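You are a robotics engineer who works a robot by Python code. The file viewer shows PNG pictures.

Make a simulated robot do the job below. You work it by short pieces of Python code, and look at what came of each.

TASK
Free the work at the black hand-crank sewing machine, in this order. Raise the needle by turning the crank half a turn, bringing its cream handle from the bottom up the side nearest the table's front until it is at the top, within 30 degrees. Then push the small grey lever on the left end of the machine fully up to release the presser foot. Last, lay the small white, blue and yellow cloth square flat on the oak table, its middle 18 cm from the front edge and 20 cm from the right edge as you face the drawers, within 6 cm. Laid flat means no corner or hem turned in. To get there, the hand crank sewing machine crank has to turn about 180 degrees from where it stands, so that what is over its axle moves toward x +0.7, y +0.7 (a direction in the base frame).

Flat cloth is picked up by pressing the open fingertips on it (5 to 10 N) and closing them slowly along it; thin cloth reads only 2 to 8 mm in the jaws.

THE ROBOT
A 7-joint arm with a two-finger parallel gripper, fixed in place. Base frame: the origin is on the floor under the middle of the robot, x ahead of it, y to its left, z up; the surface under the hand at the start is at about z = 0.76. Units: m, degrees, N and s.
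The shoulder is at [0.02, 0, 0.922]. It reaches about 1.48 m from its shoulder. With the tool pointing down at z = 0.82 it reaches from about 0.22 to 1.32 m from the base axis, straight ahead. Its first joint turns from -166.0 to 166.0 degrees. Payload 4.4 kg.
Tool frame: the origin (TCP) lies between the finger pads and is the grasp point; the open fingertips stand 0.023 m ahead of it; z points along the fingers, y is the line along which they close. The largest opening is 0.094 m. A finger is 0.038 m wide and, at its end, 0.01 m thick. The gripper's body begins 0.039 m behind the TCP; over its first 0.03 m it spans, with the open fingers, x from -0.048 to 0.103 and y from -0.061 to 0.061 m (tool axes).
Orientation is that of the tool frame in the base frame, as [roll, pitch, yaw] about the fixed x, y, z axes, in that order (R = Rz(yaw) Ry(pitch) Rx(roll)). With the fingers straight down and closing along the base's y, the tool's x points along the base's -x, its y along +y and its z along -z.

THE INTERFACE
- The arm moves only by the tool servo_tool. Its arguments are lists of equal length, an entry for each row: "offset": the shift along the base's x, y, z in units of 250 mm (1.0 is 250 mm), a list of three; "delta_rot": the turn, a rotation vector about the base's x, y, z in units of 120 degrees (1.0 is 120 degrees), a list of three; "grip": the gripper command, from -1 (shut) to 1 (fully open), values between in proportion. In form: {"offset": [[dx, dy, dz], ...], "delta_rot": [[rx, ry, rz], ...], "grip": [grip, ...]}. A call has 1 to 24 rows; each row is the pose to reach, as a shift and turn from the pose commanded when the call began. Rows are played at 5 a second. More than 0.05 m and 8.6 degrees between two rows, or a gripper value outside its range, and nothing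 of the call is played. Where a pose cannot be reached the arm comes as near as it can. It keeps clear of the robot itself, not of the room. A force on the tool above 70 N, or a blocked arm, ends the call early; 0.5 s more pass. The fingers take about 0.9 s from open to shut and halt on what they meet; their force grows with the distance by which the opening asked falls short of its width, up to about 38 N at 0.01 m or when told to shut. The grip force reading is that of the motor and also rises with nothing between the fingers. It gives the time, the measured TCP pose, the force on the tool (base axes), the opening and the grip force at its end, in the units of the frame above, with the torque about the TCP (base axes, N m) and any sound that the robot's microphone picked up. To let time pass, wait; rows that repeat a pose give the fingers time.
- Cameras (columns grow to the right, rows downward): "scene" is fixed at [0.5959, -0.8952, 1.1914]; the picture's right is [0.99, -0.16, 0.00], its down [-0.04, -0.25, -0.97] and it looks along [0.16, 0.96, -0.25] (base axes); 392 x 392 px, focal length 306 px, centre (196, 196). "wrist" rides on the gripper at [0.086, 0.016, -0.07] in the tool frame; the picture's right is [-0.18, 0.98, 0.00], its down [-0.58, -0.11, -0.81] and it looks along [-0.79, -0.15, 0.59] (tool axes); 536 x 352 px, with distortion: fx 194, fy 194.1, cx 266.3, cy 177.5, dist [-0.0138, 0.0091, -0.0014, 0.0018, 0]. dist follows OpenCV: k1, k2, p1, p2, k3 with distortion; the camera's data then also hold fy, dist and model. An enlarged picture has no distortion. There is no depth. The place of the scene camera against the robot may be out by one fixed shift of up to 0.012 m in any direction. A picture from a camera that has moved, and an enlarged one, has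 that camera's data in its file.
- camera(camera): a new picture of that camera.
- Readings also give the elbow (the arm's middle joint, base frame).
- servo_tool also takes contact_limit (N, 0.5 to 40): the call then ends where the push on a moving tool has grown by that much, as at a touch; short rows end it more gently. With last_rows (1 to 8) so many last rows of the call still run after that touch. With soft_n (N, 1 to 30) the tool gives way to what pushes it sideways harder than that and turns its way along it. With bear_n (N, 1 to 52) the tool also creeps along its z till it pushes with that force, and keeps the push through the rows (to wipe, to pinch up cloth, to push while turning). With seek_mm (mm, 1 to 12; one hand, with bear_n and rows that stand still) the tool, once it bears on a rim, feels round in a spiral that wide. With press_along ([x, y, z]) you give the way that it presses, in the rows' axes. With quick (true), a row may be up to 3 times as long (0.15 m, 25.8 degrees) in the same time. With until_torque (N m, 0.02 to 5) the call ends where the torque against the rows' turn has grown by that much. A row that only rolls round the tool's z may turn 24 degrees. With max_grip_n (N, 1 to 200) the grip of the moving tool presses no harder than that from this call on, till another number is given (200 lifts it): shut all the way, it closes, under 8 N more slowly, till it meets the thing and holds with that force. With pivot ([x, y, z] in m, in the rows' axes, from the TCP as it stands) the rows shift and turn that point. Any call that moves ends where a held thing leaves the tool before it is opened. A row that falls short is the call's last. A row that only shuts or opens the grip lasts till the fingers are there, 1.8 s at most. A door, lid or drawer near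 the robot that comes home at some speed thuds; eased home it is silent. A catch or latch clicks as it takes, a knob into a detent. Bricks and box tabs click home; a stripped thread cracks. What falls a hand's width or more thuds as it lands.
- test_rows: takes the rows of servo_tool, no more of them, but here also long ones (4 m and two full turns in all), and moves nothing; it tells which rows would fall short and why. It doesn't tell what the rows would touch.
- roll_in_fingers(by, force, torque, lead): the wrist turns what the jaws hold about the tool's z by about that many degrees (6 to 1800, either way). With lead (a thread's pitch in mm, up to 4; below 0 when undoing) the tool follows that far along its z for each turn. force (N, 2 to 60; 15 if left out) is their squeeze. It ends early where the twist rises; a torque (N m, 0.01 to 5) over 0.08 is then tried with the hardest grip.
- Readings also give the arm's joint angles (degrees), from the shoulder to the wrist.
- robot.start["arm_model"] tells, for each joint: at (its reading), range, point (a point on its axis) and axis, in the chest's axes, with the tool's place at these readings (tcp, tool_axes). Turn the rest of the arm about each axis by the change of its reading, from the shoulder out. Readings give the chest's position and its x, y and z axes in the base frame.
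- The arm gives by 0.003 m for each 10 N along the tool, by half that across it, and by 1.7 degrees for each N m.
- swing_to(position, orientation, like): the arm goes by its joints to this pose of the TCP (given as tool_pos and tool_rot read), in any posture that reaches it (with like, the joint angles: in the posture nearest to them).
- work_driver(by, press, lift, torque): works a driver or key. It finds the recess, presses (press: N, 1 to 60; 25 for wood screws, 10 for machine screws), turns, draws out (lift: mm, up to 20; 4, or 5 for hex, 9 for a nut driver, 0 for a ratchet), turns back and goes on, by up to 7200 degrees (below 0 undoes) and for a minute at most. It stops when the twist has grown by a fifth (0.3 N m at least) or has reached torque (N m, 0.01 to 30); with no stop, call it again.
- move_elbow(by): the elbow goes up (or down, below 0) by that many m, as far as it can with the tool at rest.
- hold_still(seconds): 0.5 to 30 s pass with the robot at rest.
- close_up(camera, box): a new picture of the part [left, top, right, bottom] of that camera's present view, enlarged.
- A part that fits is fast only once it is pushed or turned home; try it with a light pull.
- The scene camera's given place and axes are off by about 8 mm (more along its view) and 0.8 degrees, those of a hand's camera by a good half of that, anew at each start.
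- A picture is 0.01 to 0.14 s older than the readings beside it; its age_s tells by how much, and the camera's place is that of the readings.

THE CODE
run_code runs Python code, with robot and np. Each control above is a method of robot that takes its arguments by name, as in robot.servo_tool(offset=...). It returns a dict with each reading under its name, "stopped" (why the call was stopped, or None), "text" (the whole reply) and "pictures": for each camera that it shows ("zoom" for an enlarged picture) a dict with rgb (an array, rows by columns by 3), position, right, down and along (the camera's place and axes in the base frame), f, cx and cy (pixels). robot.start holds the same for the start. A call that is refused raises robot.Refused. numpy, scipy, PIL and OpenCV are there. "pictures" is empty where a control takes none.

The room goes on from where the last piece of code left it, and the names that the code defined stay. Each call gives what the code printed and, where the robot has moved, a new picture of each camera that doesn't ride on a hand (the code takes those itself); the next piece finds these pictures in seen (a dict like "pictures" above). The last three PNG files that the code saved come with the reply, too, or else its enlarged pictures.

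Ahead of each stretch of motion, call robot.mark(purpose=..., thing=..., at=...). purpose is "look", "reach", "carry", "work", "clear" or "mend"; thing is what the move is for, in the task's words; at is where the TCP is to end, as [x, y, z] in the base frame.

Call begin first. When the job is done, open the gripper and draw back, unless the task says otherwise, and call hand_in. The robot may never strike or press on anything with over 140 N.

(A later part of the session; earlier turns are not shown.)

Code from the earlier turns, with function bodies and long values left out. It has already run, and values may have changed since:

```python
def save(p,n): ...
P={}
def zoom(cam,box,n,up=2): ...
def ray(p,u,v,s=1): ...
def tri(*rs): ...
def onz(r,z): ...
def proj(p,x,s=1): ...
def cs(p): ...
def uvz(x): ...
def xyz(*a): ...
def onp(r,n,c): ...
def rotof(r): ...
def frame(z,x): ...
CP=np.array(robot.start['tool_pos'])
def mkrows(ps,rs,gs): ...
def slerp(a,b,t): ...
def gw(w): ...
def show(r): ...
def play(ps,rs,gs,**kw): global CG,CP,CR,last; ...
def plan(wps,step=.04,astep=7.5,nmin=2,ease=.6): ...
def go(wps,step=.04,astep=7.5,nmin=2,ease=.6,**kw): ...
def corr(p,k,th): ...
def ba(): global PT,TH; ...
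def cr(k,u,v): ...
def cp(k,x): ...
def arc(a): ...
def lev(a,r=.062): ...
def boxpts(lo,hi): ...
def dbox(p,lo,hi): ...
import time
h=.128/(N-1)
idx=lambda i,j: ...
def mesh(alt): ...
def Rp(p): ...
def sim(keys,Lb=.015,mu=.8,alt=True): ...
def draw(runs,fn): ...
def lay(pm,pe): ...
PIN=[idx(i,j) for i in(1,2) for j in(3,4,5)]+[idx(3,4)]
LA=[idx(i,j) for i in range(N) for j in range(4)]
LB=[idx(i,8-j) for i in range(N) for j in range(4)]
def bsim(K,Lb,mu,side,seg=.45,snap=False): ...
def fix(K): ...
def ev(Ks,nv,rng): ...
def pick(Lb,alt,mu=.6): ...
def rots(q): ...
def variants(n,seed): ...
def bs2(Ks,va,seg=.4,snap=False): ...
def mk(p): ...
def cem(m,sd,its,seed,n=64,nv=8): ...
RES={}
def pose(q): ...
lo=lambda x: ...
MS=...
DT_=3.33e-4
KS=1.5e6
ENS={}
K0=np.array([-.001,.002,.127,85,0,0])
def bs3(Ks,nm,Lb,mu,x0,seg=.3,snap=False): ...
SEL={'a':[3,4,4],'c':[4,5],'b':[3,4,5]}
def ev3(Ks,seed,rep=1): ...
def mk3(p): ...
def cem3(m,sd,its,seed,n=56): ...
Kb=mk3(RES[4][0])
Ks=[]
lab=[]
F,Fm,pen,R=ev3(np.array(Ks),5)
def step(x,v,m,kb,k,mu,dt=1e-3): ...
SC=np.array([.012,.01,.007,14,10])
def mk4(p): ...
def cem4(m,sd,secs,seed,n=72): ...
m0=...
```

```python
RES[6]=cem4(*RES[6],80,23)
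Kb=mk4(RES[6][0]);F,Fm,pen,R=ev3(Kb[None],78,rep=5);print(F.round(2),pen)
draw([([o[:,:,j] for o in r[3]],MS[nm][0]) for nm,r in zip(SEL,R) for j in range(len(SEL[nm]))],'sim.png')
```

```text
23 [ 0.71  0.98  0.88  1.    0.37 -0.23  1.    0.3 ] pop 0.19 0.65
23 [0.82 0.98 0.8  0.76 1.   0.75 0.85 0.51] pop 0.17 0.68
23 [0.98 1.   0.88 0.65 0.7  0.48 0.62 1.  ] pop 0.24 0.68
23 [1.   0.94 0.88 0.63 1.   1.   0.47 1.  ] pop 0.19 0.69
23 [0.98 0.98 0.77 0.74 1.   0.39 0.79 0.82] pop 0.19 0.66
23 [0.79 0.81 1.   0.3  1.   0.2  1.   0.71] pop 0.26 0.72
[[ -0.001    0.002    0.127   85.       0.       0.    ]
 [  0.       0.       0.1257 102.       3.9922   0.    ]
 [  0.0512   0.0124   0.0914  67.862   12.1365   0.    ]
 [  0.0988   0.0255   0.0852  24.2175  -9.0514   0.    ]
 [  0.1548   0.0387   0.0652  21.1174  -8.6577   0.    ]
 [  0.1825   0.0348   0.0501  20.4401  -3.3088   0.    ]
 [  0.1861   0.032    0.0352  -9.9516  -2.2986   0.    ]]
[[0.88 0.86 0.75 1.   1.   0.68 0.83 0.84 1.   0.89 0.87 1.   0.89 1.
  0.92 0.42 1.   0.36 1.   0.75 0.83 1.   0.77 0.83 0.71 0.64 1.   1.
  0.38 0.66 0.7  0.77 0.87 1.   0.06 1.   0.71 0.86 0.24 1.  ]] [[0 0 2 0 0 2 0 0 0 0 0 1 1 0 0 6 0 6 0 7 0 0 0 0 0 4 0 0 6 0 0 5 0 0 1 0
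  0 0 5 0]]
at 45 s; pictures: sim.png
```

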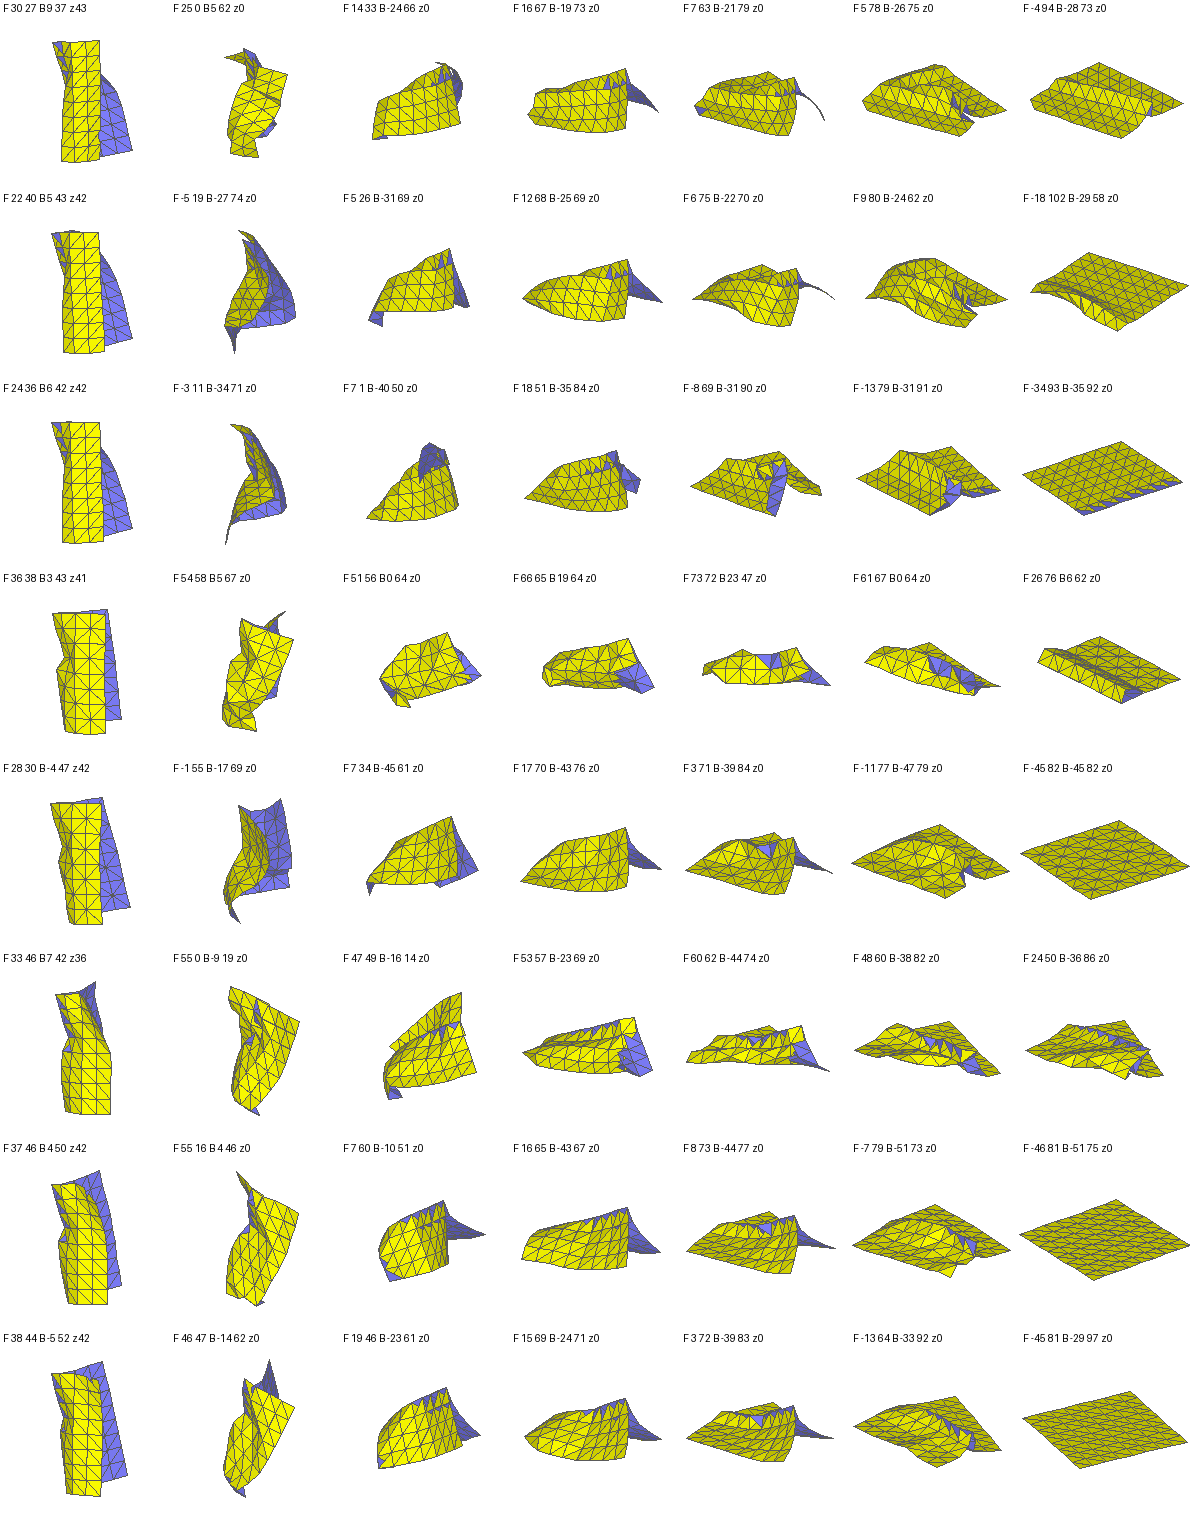

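```python
def ev5(Ks,seed,rep=1):
    g=np.random.default_rng(seed);R=[];S=[]
    for nm,s in SEL.items():
        s=s*rep;r=bs3(Ks,nm,ENS[nm][0][s]*g.uniform(.97,1.04,len(s)),g.permutation(np.linspace(.5,1.,len(s)))+g.uniform(-.1,.1,len(s)),ENS[nm][1][:,:,s],seg=.6);R.append(r)
        x=r[3][-2];yc=x[13,1];a=yc-x[0::9,1];b=x[8::9,1]-yc
        S.append((np.minimum(a,b).min(0).clip(0,.045)/.09+(a+b).mean(0)/.22).reshape(len(Ks),-1))
    return np.hstack([r[0] for r in R]),np.hstack(S),np.hstack([r[2] for r in R]),R
def cem5(m,sd,secs,seed,n=64):
    g=np.random.default_rng(seed);t0=time.time();it=0
    while time.time()-t0<secs:
        it+=1;Ps=m+sd*g.normal(size=(n,len(m)));Ps[0]=m;F,S,pen,_=ev5(np.array([mk4(p) for p in Ps]),seed*100+it)
        sc=np.nan_to_num((.5*F+S+.2*(F>.97)-.03*pen).mean(1));el=np.argsort(-sc)[:12];m=Ps[el].mean(0);sd=np.maximum(.3,.7*sd+.3*Ps[el].std(0))
        print(seed,S[0].round(2),'pop',(S>.65).mean().round(2),F.mean().round(2))
    print(mk4(m));return m,sd
RES[7]=cem5(RES[6][0],np.ones(30)*.7,85,31)
```

```text
31 [0.17 0.39 0.64 0.36 0.22 0.16 0.57 0.82] pop 0.22 0.46
31 [0.36 0.44 0.81 0.29 0.96 0.38 0.69 0.8 ] pop 0.27 0.57
31 [0.52 0.96 0.89 0.48 0.97 0.45 0.96 0.96] pop 0.32 0.6
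31 [0.29 0.77 0.71 0.62 0.9  0.52 0.73 0.74] pop 0.38 0.65
[[ -0.001    0.002    0.127   85.       0.       0.    ]
 [  0.       0.       0.1259 102.       3.6995   0.    ]
 [  0.0514   0.0102   0.0834  68.8778   4.9559   0.    ]
 [  0.0966   0.0173   0.0912  23.9731  -7.9395   0.    ]
 [  0.1552   0.0212   0.0657  22.5331  -8.5364   0.    ]
 [  0.1744   0.0204   0.0527  18.3836  -4.3553   0.    ]
 [  0.1737   0.0184   0.0358 -15.9801  -6.9823   0.    ]]
at 45 s; pictures: none, as the robot has not moved
```

```python
RES[7]=cem5(*RES[7],85,32)
```

```text
32 [0.54 0.77 0.91 0.63 0.69 0.47 0.73 0.94] pop 0.42 0.68
32 [0.48 0.8  0.95 0.9  0.96 0.51 0.95 0.95] pop 0.5 0.71
32 [0.37 0.86 0.94 0.95 0.76 0.3  0.94 0.96] pop 0.56 0.76
32 [0.47 0.8  0.96 0.97 0.86 0.21 0.96 0.92] pop 0.55 0.74
[[ -0.001    0.002    0.127   85.       0.       0.    ]
 [  0.       0.       0.1261 102.       2.9731   0.    ]
 [  0.0497   0.0091   0.0814  60.2881   6.5998   0.    ]
 [  0.1018   0.0183   0.0944  29.2664  -7.3296   0.    ]
 [  0.1645   0.02     0.064   20.2347  -5.1097   0.    ]
 [  0.1932   0.0153   0.055   18.1139  -7.1531   0.    ]
 [  0.1894   0.0153   0.032  -17.9715  -8.5544   0.    ]]
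at 45 s; pictures: none, as the robot has not moved
```

```python
RES[7]=cem5(*RES[7],85,33)
Kb=mk4(RES[7][0]);F,S,pen,R=ev5(Kb[None],78,rep=4);print(F.round(2),S.round(2),pen)
draw([([o[:,:,j] for o in r[3]],MS[nm][0]) for nm,r in zip(SEL,R) for j in range(len(SEL[nm]))],'sim.png')
```

```text
33 [0.79 0.93 0.96 0.96 0.95 0.19 0.37 0.97] pop 0.54 0.76
33 [0.37 0.97 0.94 0.96 0.92 0.54 0.12 0.97] pop 0.57 0.76
33 [0.88 0.96 0.97 0.97 0.56 0.06 0.97 0.97] pop 0.59 0.75
33 [0.44 0.92 0.98 0.97 0.97 0.21 0.97 0.97] pop 0.6 0.77
[[ -0.001    0.002    0.127   85.       0.       0.    ]
 [  0.       0.       0.1261 102.       3.1418   0.    ]
 [  0.0497   0.0087   0.0836  59.8518   5.8544   0.    ]
 [  0.1012   0.0155   0.0949  26.4319  -4.1131   0.    ]
 [  0.1639   0.015    0.0653  19.3929   2.0774   0.    ]
 [  0.1954   0.008    0.0545  14.3914  -3.0293   0.    ]
 [  0.1885   0.0102   0.0323 -16.2449  -7.2699   0.    ]]
[[0.79 0.89 0.91 0.13 0.98 0.9  0.9  0.89 0.98 0.93 0.98 0.95 1.   0.81
  0.89 0.81 0.83 1.   1.   0.84 0.54 0.85 1.   0.64 0.94 1.   0.47 1.
  1.   0.52 1.   1.  ]] [[0.48 0.97 0.92 0.05 0.93 0.97 0.91 0.97 0.93 0.98 0.9  0.93 0.97 0.96
  0.82 0.96 0.96 0.97 0.96 0.97 0.35 0.93 0.97 0.34 0.97 0.96 0.17 0.97
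  0.98 0.26 0.97 0.92]] [[ 6  0  0  1  0  0  0  0  0  0  0  0  0  0  0  0  0  0  0  0  6  0  0  1
   0  0 11  0  0  0  0  0]]
at 45 s; pictures: sim.png
```

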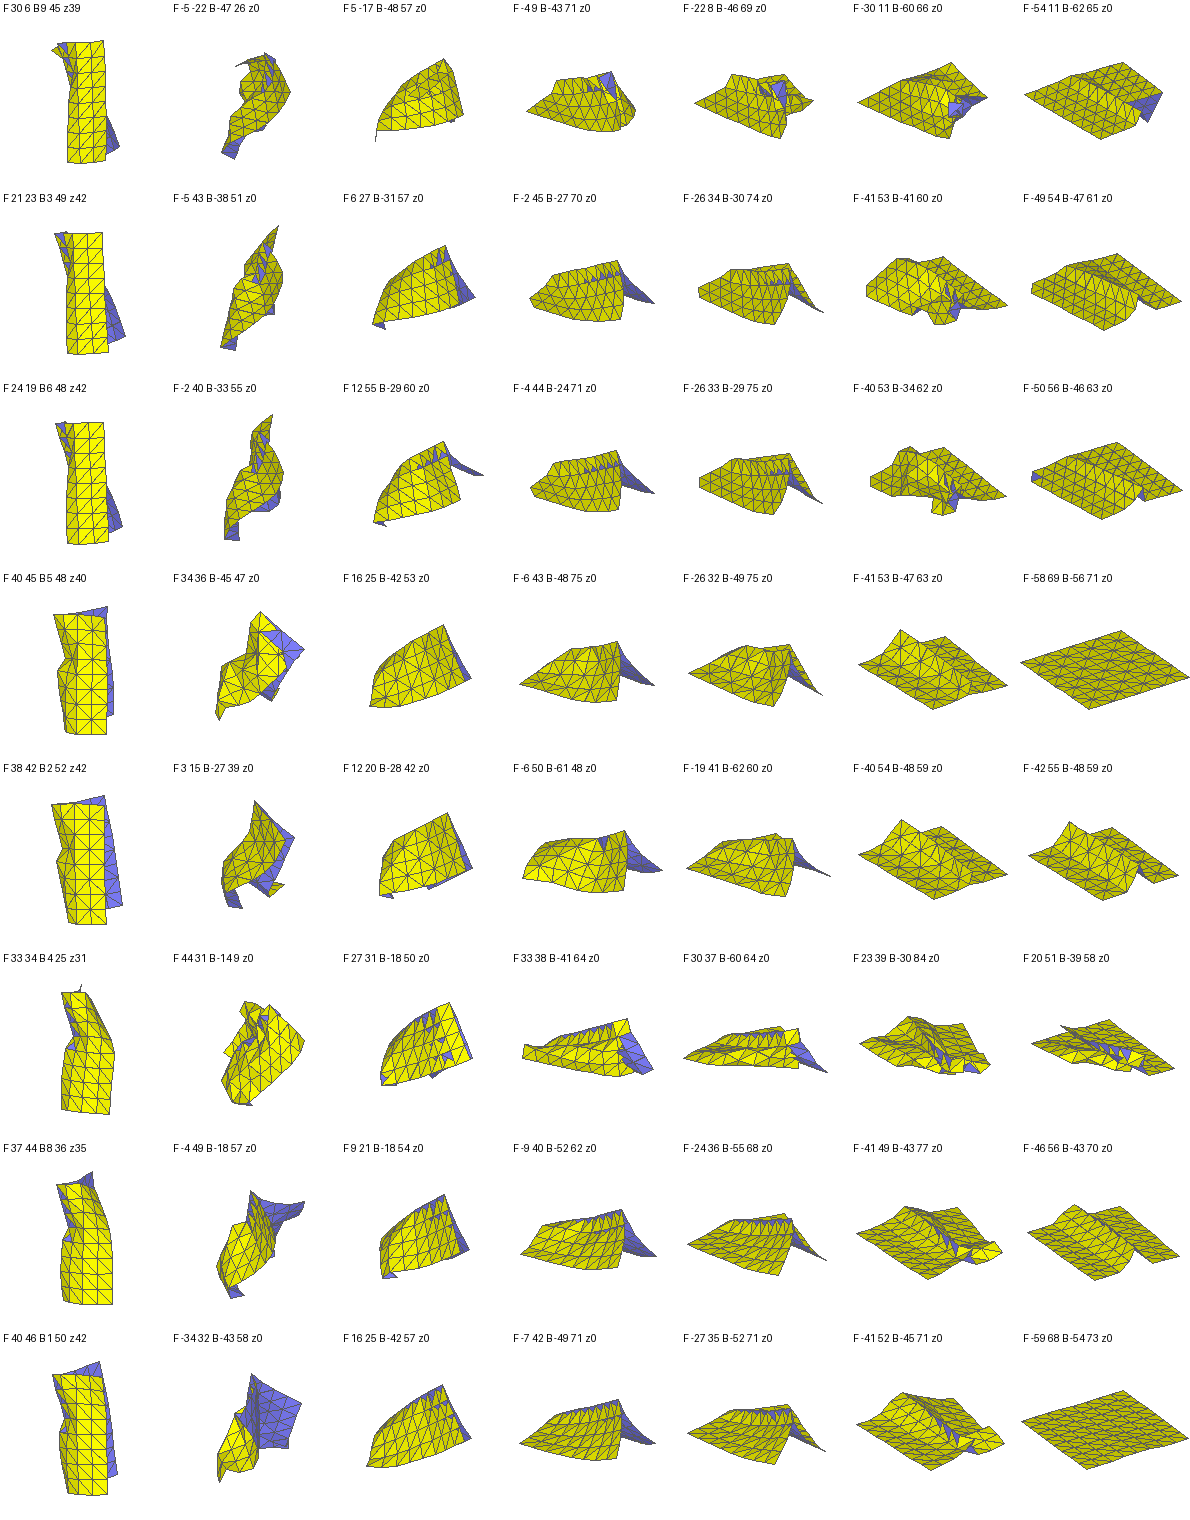

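```python
KL=Kb.copy();KL[1:,0]+=.028;KL[1:,1]+=.004
def lin(a,b,n): return [a+(b-a)*(i+1)/n for i in range(n)]
def playq(qs,g=-1,**kw):
    L=[pose(q) for q in qs];return play([a for a,b in L],[b for a,b in L],[g]*len(L),**kw)
def look(n,dz=.04):
    zoom('wrist',[60,0,476,273],'w%s'%n);c=proj(corr(P['s'],'s',TH),CP-[0,0,dz]);zoom('scene',[int(c[0]-45),int(c[1]-40),int(c[0]+35),int(c[1]+40)],'s%s'%n);print('tcp',lo(np.array(last['tool_pos'])))
qs=lin(np.array([0,0,.13,85,0,0]),KL[1],3)+lin(KL[1],KL[2],6)+lin(KL[2],KL[3],5)
L=[pose(q) for q in qs];tt=robot.test_rows(**mkrows([a for a,b in L],[b for a,b in L],[-1]*len(L)))['text'];print(tt)
if tt.startswith('every'):
    robot.mark(purpose='carry',thing='cloth square',at=pose(KL[-1])[0].tolist())
    playq(qs);look(12)
```

```text
every row is in reach
uvz [0.7921 0.6559 0.8516] rot [175.6, -26.1, -18.0] F uvz [-0.7 -0.4 -0.4] tq [0.04, -0.01, -0.05] w 0.0022 37.8 J [3.7, 41.4, -5.1, 99.0, -28.2, 22.7, -140.7] stop None t 49.0
  > joints allow a turn about the tool's z of: [310.0, -30.0]
w12 (351, 536, 3) 248.5 267.3 227.2
s12 (392, 392, 3) 1497.8 -249.9 -34.3
tcp [128.  21.  92.]
at 49 s; pictures: scene, w12.png, s12.png
```

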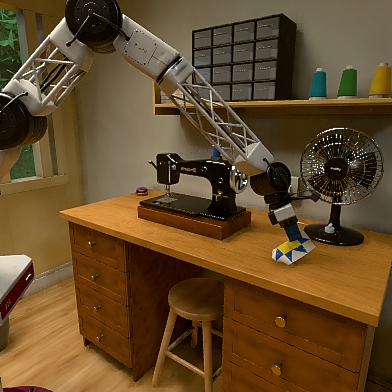

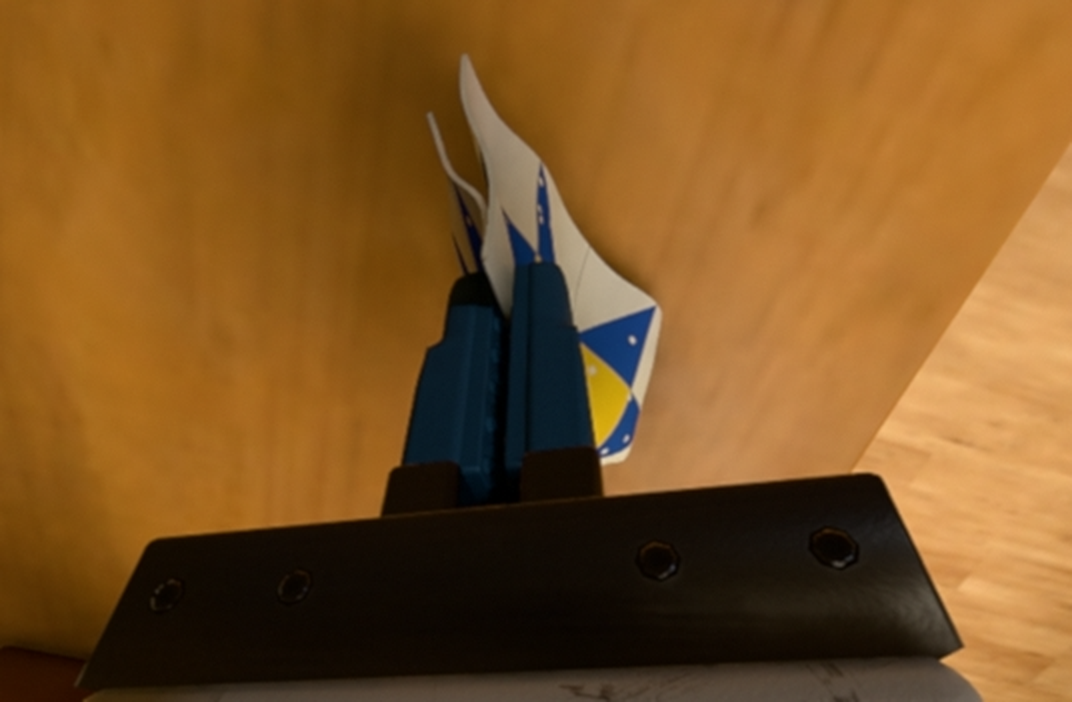

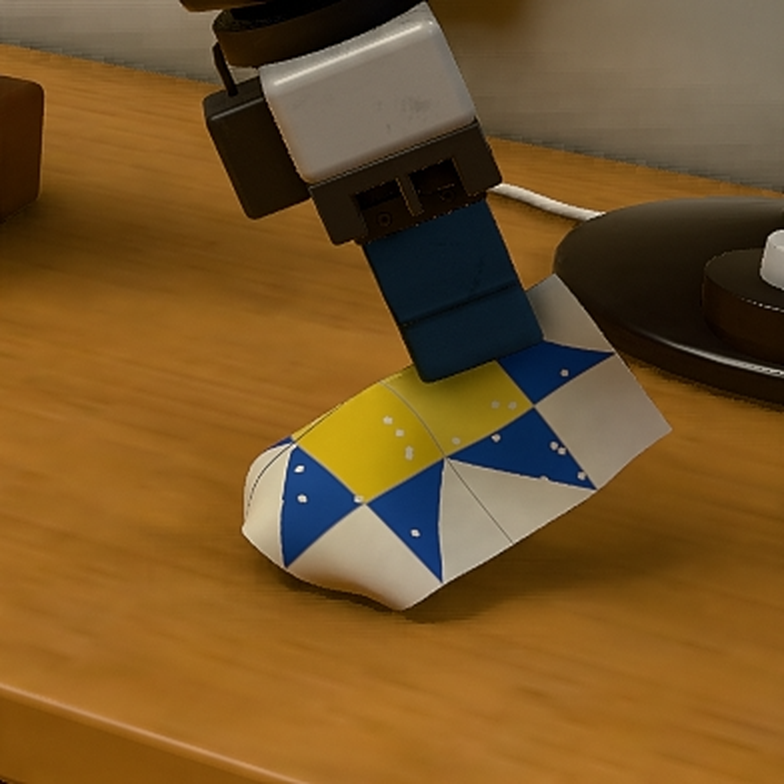

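```python
ob2={}
for q,a,b in [(0,(672,431),(465,54)),(18,(595,489),(541,161)),(36,(513,542),(590,248)),(54,(441,582),(656,306)),(56,(367,503),(632,393)),(38,(443,458),(580,340)),(74,(286,568),(628,452)),(4,(556,274),(482,256))]:
    x,e=tri(cr('s12',*a),cr('w12',*b));ob2[q]=lo(x);print(divmod(q,9),lo(x),e)
print('corner on table',lo(onz(cr('s12',402,610),.762)),lo(onz(cr('s12',402,610),.77)),'ridge end',[lo(onz(cr('s12',243,531),z)) for z in(.765,.78,.795)])
for nm,r in zip(SEL,R):
    x=r[3][2]
    for b in range(0,x.shape[2],2): print(nm,b,round(np.mean([np.linalg.norm(x[q,:,b]*1000+[28,4,0]-t) for q,t in ob2.items()]),1),[(1000*x[q,:,b]+[28,4,0]).round().astype(int).tolist() for q in(0,54,72,74,76,80,62)])
zoom('wrist',[200,40,400,220],'w12z');zoom('scene',[265,225,320,275],'s12z');
```

```text
(0, 0) [198.  24.  49.] [0.0013, 0.0013]
(2, 0) [175.  10.  33.] [0.0016, 0.0016]
(4, 0) [150.  -2.  18.] [0.001, 0.001]
(6, 0) [127. -23.  13.] [0.0011, 0.0011]
(6, 2) [104. -11.  31.] [0.0002, 0.0002]
(4, 2) [127.   5.  41.] [0.0004, 0.0004]
(8, 2) [ 76. -11.  10.] [0.0054, 0.0054]
(0, 4) [159.  23.  97.] [0.0014, 0.0014]
corner on table [115. -22.   2.] [113. -38.  10.] ridge end [array([69., 18.,  5.]), array([ 67., -14.,  20.]), array([ 65., -46.,  35.])]
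a 0 11.2 [[199, 9, 53], [129, -34, 16], [114, -44, 0], [92, -22, 6], [75, 4, 12], [94, 61, 0], [122, 44, 2]]
a 2 8.0 [[200, 17, 53], [132, -29, 11], [124, -25, 0], [94, -17, 3], [76, 9, 10], [85, 64, 1], [97, 66, 30]]
a 4 10.2 [[200, 9, 54], [125, -28, 10], [122, -21, 0], [95, -3, 1], [73, 18, 11], [96, 72, 0], [123, 56, 5]]
a 6 8.5 [[199, 5, 55], [127, -30, 12], [119, -26, 0], [91, -13, 4], [69, 8, 15], [101, 60, 0], [125, 39, 0]]
a 8 9.4 [[200, 17, 53], [134, -30, 13], [128, -26, 0], [98, -15, 2], [75, 6, 11], [85, 66, 0], [96, 66, 30]]
a 10 8.0 [[199, 5, 54], [126, -25, 8], [120, -17, 0], [90, -7, 4], [65, 7, 18], [97, 57, 0], [123, 38, 0]]
c 0 8.3 [[200, 21, 53], [129, -15, 2], [107, -38, 0], [84, -18, 6], [66, 5, 19], [91, 58, 0], [120, 44, 1]]
c 2 6.3 [[195, 26, 49], [127, -30, 14], [113, -39, 0], [87, -22, 10], [69, 3, 16], [94, 58, 0], [122, 42, 0]]
c 4 6.1 [[192, 31, 47], [126, -28, 13], [110, -41, 0], [87, -20, 9], [70, 7, 15], [97, 61, 0], [124, 43, 0]]
c 6 9.0 [[200, 16, 53], [129, -14, 2], [107, -37, 0], [84, -17, 6], [66, 6, 18], [92, 59, 0], [121, 45, 1]]
b 0 8.5 [[192, 32, 46], [123, -15, 2], [123, -14, 0], [94, -2, 2], [68, 13, 15], [107, 55, 0], [129, 31, 0]]
b 2 7.5 [[200, 20, 53], [128, -17, 4], [106, -39, 0], [84, -17, 6], [66, 7, 17], [91, 61, 0], [121, 50, 3]]
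b 4 6.7 [[200, 15, 53], [130, -27, 11], [125, -15, 0], [94, -11, 4], [69, 3, 16], [92, 58, 0], [121, 46, 2]]
b 6 13.2 [[177, 36, 38], [119, -32, 14], [122, -12, 0], [92, -2, 2], [69, 17, 14], [127, 37, 0], [129, 38, 0]]
b 8 7.7 [[200, 14, 53], [130, -30, 13], [118, -39, 0], [92, -23, 7], [73, 2, 12], [90, 61, 0], [121, 53, 4]]
b 10 9.1 [[200, 12, 53], [130, -31, 12], [125, -29, 0], [95, -19, 5], [72, 1, 13], [90, 59, 0], [120, 50, 3]]
w12z (351, 536, 3) 377.0 202.7 267.7
s12z (392, 392, 3) 2178.6 -491.8 -188.9
at 49 s; pictures: w12z.png, s12z.png
```

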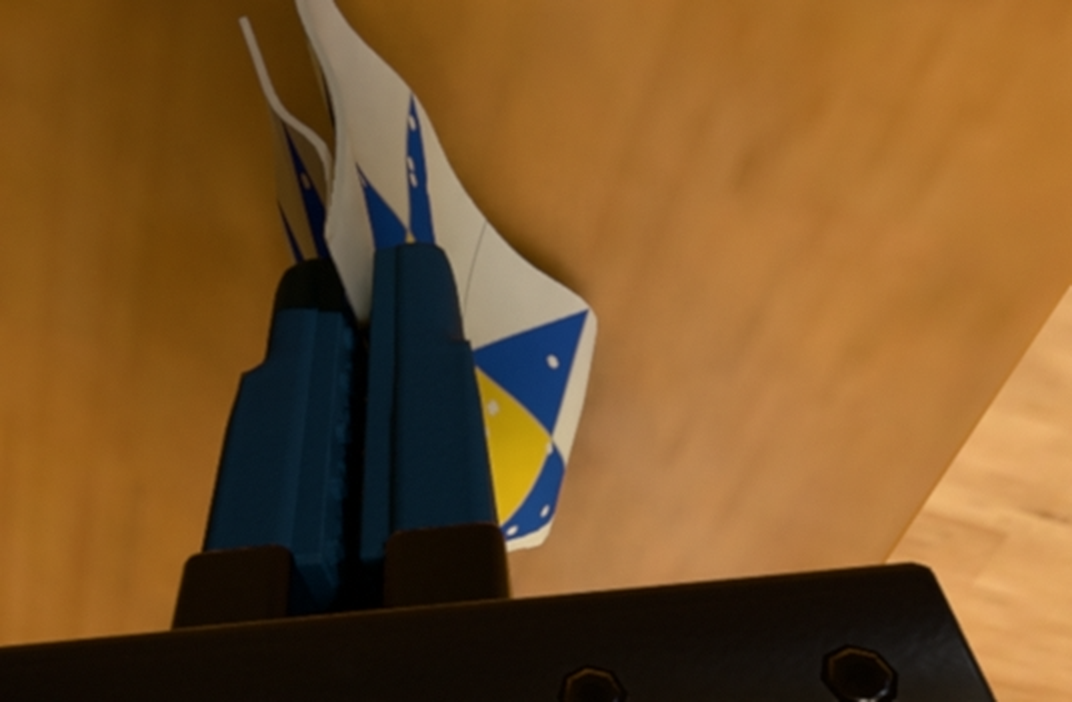

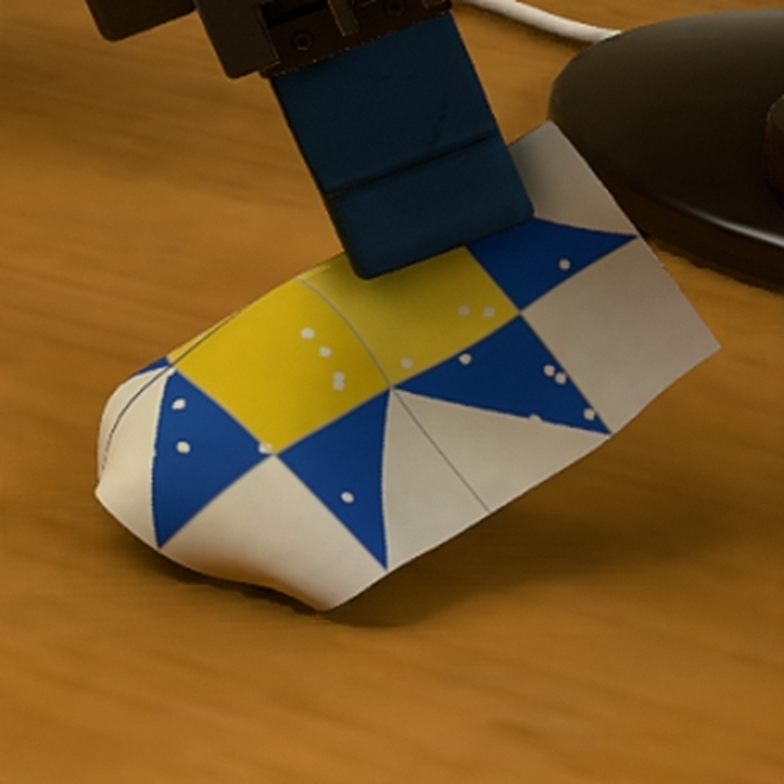

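```python
ENS0,SEL0,K00=ENS,SEL,K0
K0=KL[3].copy();ob3=dict(ob2);ob3.pop(74);ob3.update({72:np.array([118,-7,0]),63:np.array([117,-22,2]),73:np.array([101,-9,1])})
E2={};g=np.random.default_rng(78)
for (nm,s),r in zip(SEL0.items(),R):
    s=s*4;Lb=ENS0[nm][0][s];x=(r[3][2]+np.array([.028,.004,0])[:,None]).astype(float);xp=x[PIN].copy();v=0*x;kb=Lb**3*9.81/h**2
    for n in range(3600):
        xn=step(x,v,MS[nm],kb,KS,.7,DT_);xn[PIN]=xp
        if n<1800:
            for q,t in ob3.items(): xn[q]+=.0006*(t[:,None]/1000-xn[q])
        v=(xn-x)/DT_;x=xn
    E2[nm]=(Lb,x);print(nm,[(round(float(np.mean([np.linalg.norm(x[q,:,b]*1000-t) for q,t in ob3.items()])),1),int(1000*x[72,1,b]),int(1000*x[8,1,b])) for b in range(len(s))])
```

```text
a [(5.0, -5, 25), (5.9, -7, 28), (5.9, -8, 24), (10.3, -31, 44), (6.9, -8, 24), (5.8, -8, 23), (5.7, -8, 22), (6.5, -8, 23), (6.5, -8, 23), (5.4, -6, 24), (5.8, -8, 24), (8.2, -6, 27)]
c [(11.6, -33, 27), (6.1, -8, 21), (5.6, -8, 23), (5.7, -8, 22), (5.9, -9, 21), (5.5, -8, 24), (11.5, -33, 26), (8.1, -28, 26)]
b [(4.2, -8, 32), (5.8, -8, 25), (12.1, -32, 27), (3.5, -8, 28), (5.8, -8, 25), (6.8, -10, 25), (3.6, -7, 30), (5.7, -10, 24), (6.7, -11, 25), (3.6, -9, 25), (5.7, -10, 24), (12.1, -32, 27)]
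at 49 s; pictures: none, as the robot has not moved
```

```python
ENS=E2;SEL={'a':[1,5,9],'c':[2,4],'b':[1,3,4]}
def ev5(Ks,seed,rep=1):
    g=np.random.default_rng(seed);R=[];S=[]
    for nm,s in SEL.items():
        s=s*rep;r=bs3(Ks,nm,ENS[nm][0][s]*g.uniform(.97,1.04,len(s)),g.permutation(np.linspace(.5,1.,len(s)))+g.uniform(-.1,.1,len(s)),ENS[nm][1][:,:,s],seg=.6);R.append(r)
        x=r[3][-2];yc=x[13,1];a=yc-x[0::9,1];b=x[8::9,1]-yc;TR=MS[nm][0];x=r[3][-1]
        e1=x[TR[:,1]]-x[TR[:,0]];e2=x[TR[:,2]]-x[TR[:,0]];inv=((e1[:,0]*e2[:,1]-e1[:,1]*e2[:,0])>.05*h*h).sum(0)
        S.append((np.minimum(a,b).min(0).clip(0,.045)/.09+(a+b).mean(0)/.22-.3*(inv>0)).reshape(len(Ks),-1))
    return np.hstack([r[0] for r in R]),np.hstack(S),np.hstack([r[2] for r in R]),R
def mk4(p):
    q=p.reshape(-1,5)*SC;s,y=(K0[:2]+np.cumsum(q[:,:2],0)).T;pi=np.clip(q[:,3],-25,70);ro=np.clip(q[:,4],-25,25);ro[-1]=0;pi[-1]=np.clip(pi[-1],-11,5)
    c,sn=np.cos(np.radians(pi)),np.sin(np.radians(pi));q[-1,2]=0;z=np.maximum.reduce([q[:,2],.004+.023*c+.019*abs(sn)])
    return np.vstack([K0,np.array([s,y,z,pi,ro,0*z]).T])
m0=(np.array([[.03,0,.082,20,0],[.033,0,.065,19,2],[.03,-.007,.054,14,-3],[-.005,0,.03,-11,0]])/SC).ravel()
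RES[8]=cem5(m0,np.ones(20)*.9,90,41)
```

```text
41 [0.13 0.68 0.67 0.99 0.69 0.98 0.46 0.16] pop 0.13 0.69
41 [0.49 0.65 0.29 1.   0.99 0.99 0.99 0.96] pop 0.17 0.71
41 [0.98 0.08 0.66 0.92 0.44 0.65 0.98 0.99] pop 0.22 0.75
41 [0.45 0.56 0.65 0.99 0.98 0.6  0.98 0.99] pop 0.31 0.75
41 [0.46 0.3  0.61 0.98 0.98 0.69 0.69 0.99] pop 0.35 0.8
41 [0.67 0.64 0.55 0.98 0.99 0.99 0.67 0.98] pop 0.43 0.79
[[  0.1292   0.0195   0.0949  26.4319  -4.1131   0.    ]
 [  0.1724   0.0209   0.0741  11.1096   4.6522   0.    ]
 [  0.2118   0.0201   0.0668   9.873   -0.3678   0.    ]
 [  0.2524   0.018    0.0436   7.6087  -3.3231   0.    ]
 [  0.2572   0.0142   0.0302 -11.       0.       0.    ]]
at 49 s; pictures: none, as the robot has not moved
```

```python
RES[8]=cem5(*RES[8],80,42)
Kb2=mk4(RES[8][0]);F,S,pen,R2=ev5(Kb2[None],79,rep=4);print(F.round(2),S.round(2),pen)
draw([([o[:,:,j] for o in r[3]],MS[nm][0]) for nm,r in zip(SEL,R2) for j in range(len(SEL[nm]))],'sim.png')
```

```text
42 [0.63 0.68 0.39 0.99 0.99 0.99 0.67 0.98] pop 0.48 0.84
42 [0.6  0.62 0.59 0.99 0.99 0.99 0.09 0.99] pop 0.5 0.84
42 [0.65 0.63 0.98 0.99 0.99 0.69 0.99 0.99] pop 0.64 0.89
42 [0.66 0.64 0.62 0.99 0.99 0.69 0.98 0.98] pop 0.74 0.89
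42 [0.68 0.68 0.68 0.99 0.99 0.69 0.69 0.97] pop 0.76 0.88
[[  0.1292   0.0195   0.0949  26.4319  -4.1131   0.    ]
 [  0.1767   0.0216   0.0706   7.6255   2.6388   0.    ]
 [  0.2239   0.019    0.0636  18.0473   1.4069   0.    ]
 [  0.2729   0.0196   0.0429   7.5783  -2.8334   0.    ]
 [  0.2643   0.0208   0.0302 -11.       0.       0.    ]]
[[0.98 0.85 0.85 1.   0.98 0.85 1.   0.87 0.86 0.87 0.98 0.85 0.9  1.
  1.   0.89 0.87 0.94 0.86 1.   1.   1.   0.88 0.89 0.87 1.   0.89 0.87
  1.   1.   0.88 1.  ]] [[0.68 0.68 0.68 0.99 0.68 0.68 0.99 0.68 0.68 0.68 0.68 0.68 0.99 0.99
  0.99 0.99 0.99 0.99 0.99 0.99 0.98 0.98 0.69 0.69 0.69 0.98 0.99 0.69
  0.98 0.98 0.99 0.98]] [[0 0 0 0 0 0 0 0 0 0 0 0 0 0 0 0 0 0 0 0 0 0 0 0 0 0 0 0 0 0 0 0]]
at 49 s; pictures: sim.png
```

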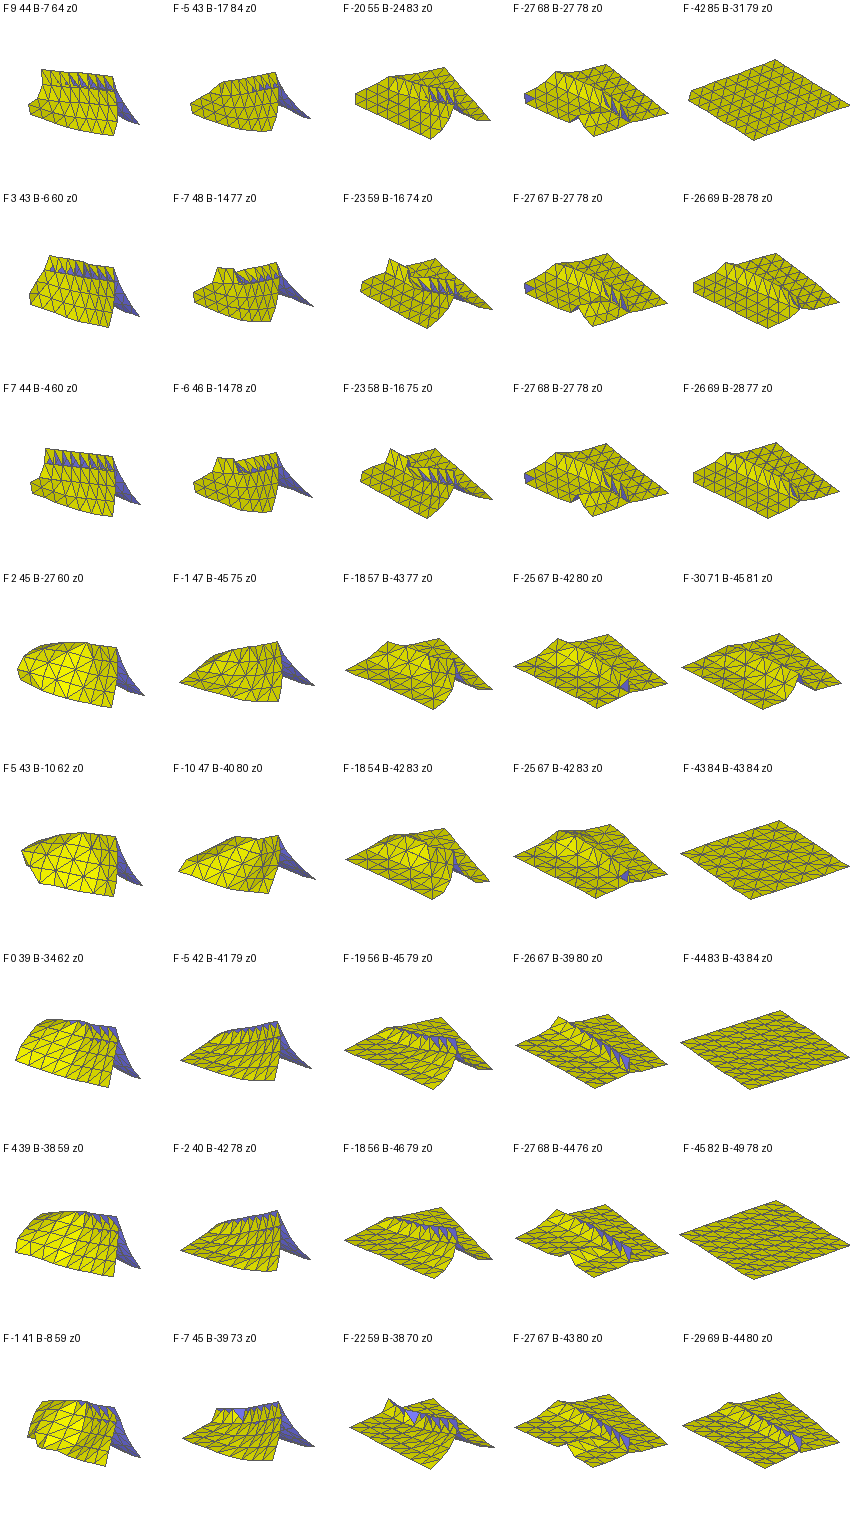

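```python
k1=np.array([.175,.021,.0735,8,2.6,0]);k2=np.array([.216,.019,.066,17,1.4,0]);k3=np.array([.255,.019,.046,8,-2,0]);k4=np.array([.245,.02,.033,-11,0,0])
qs=lin(KL[3],k1,4)+lin(k1,k2,3)
L=[pose(q) for q in qs+[k3,k4]];tt=robot.test_rows(**mkrows([a for a,b in L],[b for a,b in L],[-1]*len(L)))['text'];print(tt)
if tt.startswith('every'):
    robot.mark(purpose='carry',thing='cloth square',at=pose(k4)[0].tolist())
    playq(qs);look(13)
```

```text
every row is in reach
uvz [0.8717 0.6911 0.8218] rot [-178.4, -17.1, -20.2] F uvz [-0.   0.6 -0.7] tq [-0.01, 0.02, -0.04] w 0.0022 37.8 J [6.3, 50.2, -6.6, 85.7, -4.6, 33.9, -162.9] stop None t 51.3
  > joints allow a turn about the tool's z of: [330.0, -10.0]
w13 (351, 536, 3) 248.5 267.3 227.2
s13 (392, 392, 3) 1497.8 -392.0 -88.2
tcp [215.  19.  62.]
at 51 s; pictures: scene, w13.png, s13.png
```

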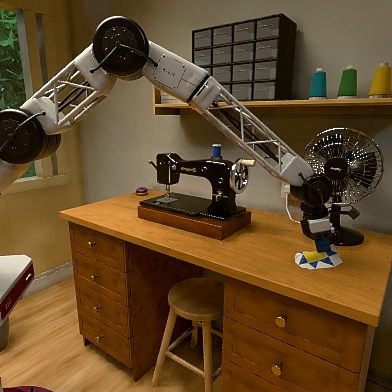

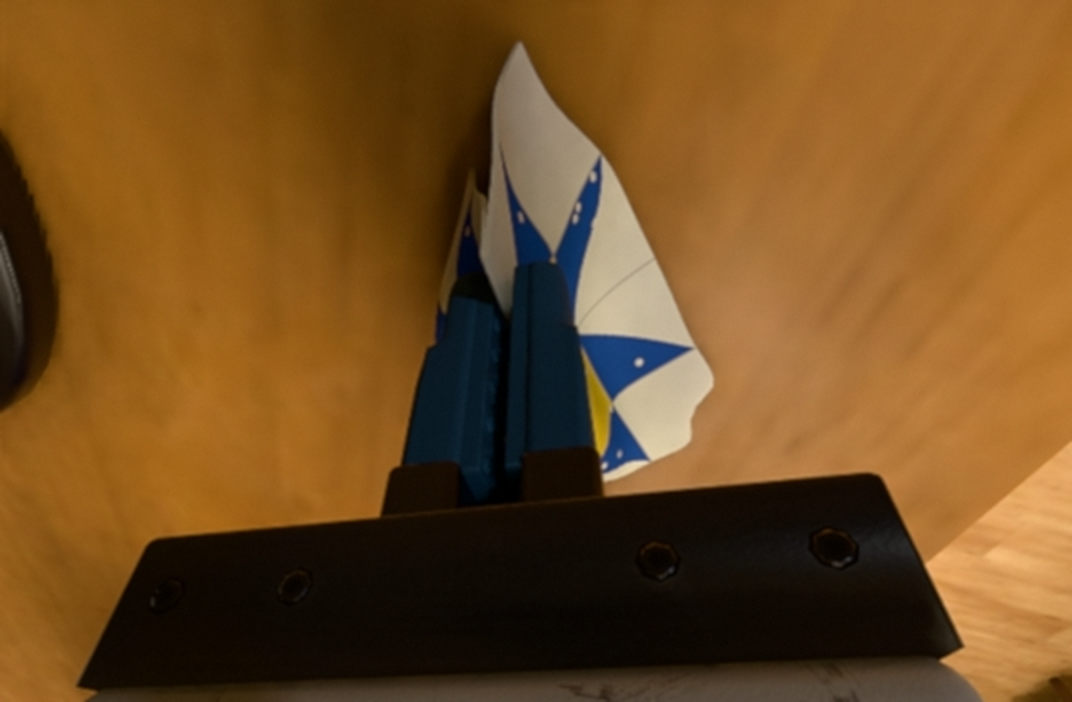

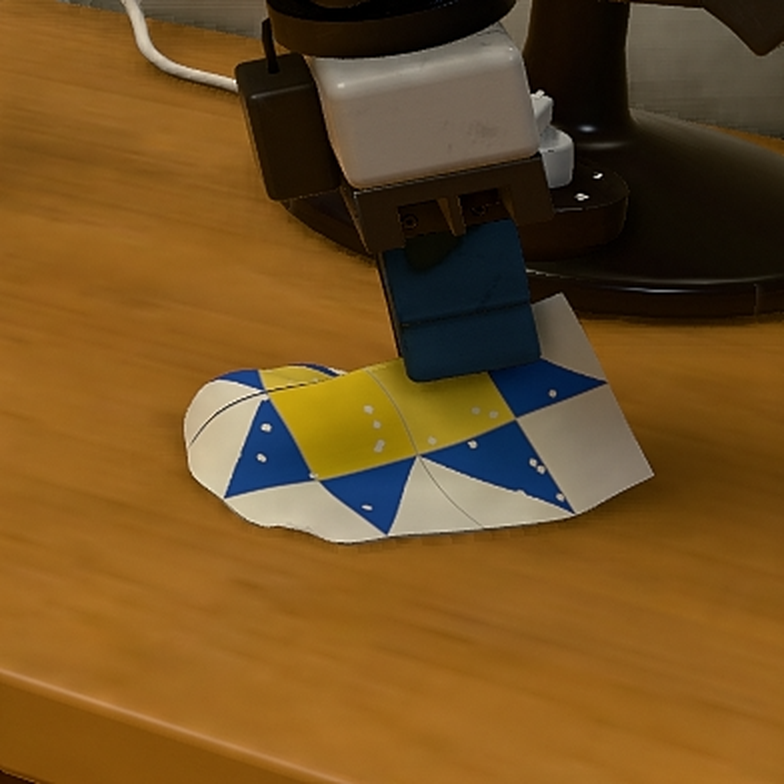

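```python
zoom('wrist',[190,40,330,160],'w13z');zoom('scene',[290,230,345,280],'s13z');zoom('wrist',[280,100,400,200],'w13y')
ob4={}
for q,a,b in [(0,(654,475),(520,42)),(18,(575,513),(602,155)),(36,(483,528),(654,259)),(54,(388,535),(694,348)),(56,(315,480),(612,404)),(38,(417,456),(578,332)),(74,(224,498),(651,461)),(4,(563,293),(481,256)),(2,(607,381),(500,143))]:
    x,e=tri(cr('s13',*a),cr('w13',*b));ob4[q]=lo(x);print(divmod(q,9),lo(x),e)
for a in[(472,170),(485,197),(437,315)]: print([lo(onz(cr('w13',*a),z)) for z in(.76,.77,.78)])
print('far yellow corner',[lo(onz(cr('s13',260,370),z)) for z in(.78,.79,.8)],'ridge6',[lo(onz(cr('s13',267,394),z)) for z in(.78,.79,.8)])
```

```text
w13z (351, 536, 3) 565.1 287.2 401.7
s13z (392, 392, 3) 2178.6 -670.0 -224.5
w13y (351, 536, 3) 679.9 9.4 271.4
(0, 0) [277.  13.  10.] [0.0015, 0.0015]
(2, 0) [252.  -3.   3.] [0.0016, 0.0016]
(4, 0) [223. -16.   1.] [0.0015, 0.0015]
(6, 0) [194. -28.   2.] [0.0013, 0.0013]
(6, 2) [177.  -0.   4.] [0.0015, 0.0015]
(4, 2) [208.   8.  11.] [0.0018, 0.0018]
(8, 2) [148. -13.   1.] [0.0013, 0.0013]
(0, 4) [247.  20.  64.] [0.0018, 0.0018]
(0, 2) [261.  17.  38.] [0.0014, 0.0014]
[array([255.,  31.,   0.]), array([256.,  29.,  10.]), array([257.,  27.,  20.])]
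[array([248.,  29.,   0.]), array([250.,  27.,  10.]), array([251.,  25.,  20.])]
[array([217.,  53.,   0.]), array([220.,  49.,  10.]), array([224.,  46.,  20.])]
far yellow corner [array([164.,  45.,  20.]), array([160.,  22.,  30.]), array([156.,  -1.,  40.])] ridge6 [array([164.,  27.,  20.]), array([160.,   4.,  30.]), array([156., -18.,  40.])]
at 51 s; pictures: w13z.png, s13z.png, w13y.png
```

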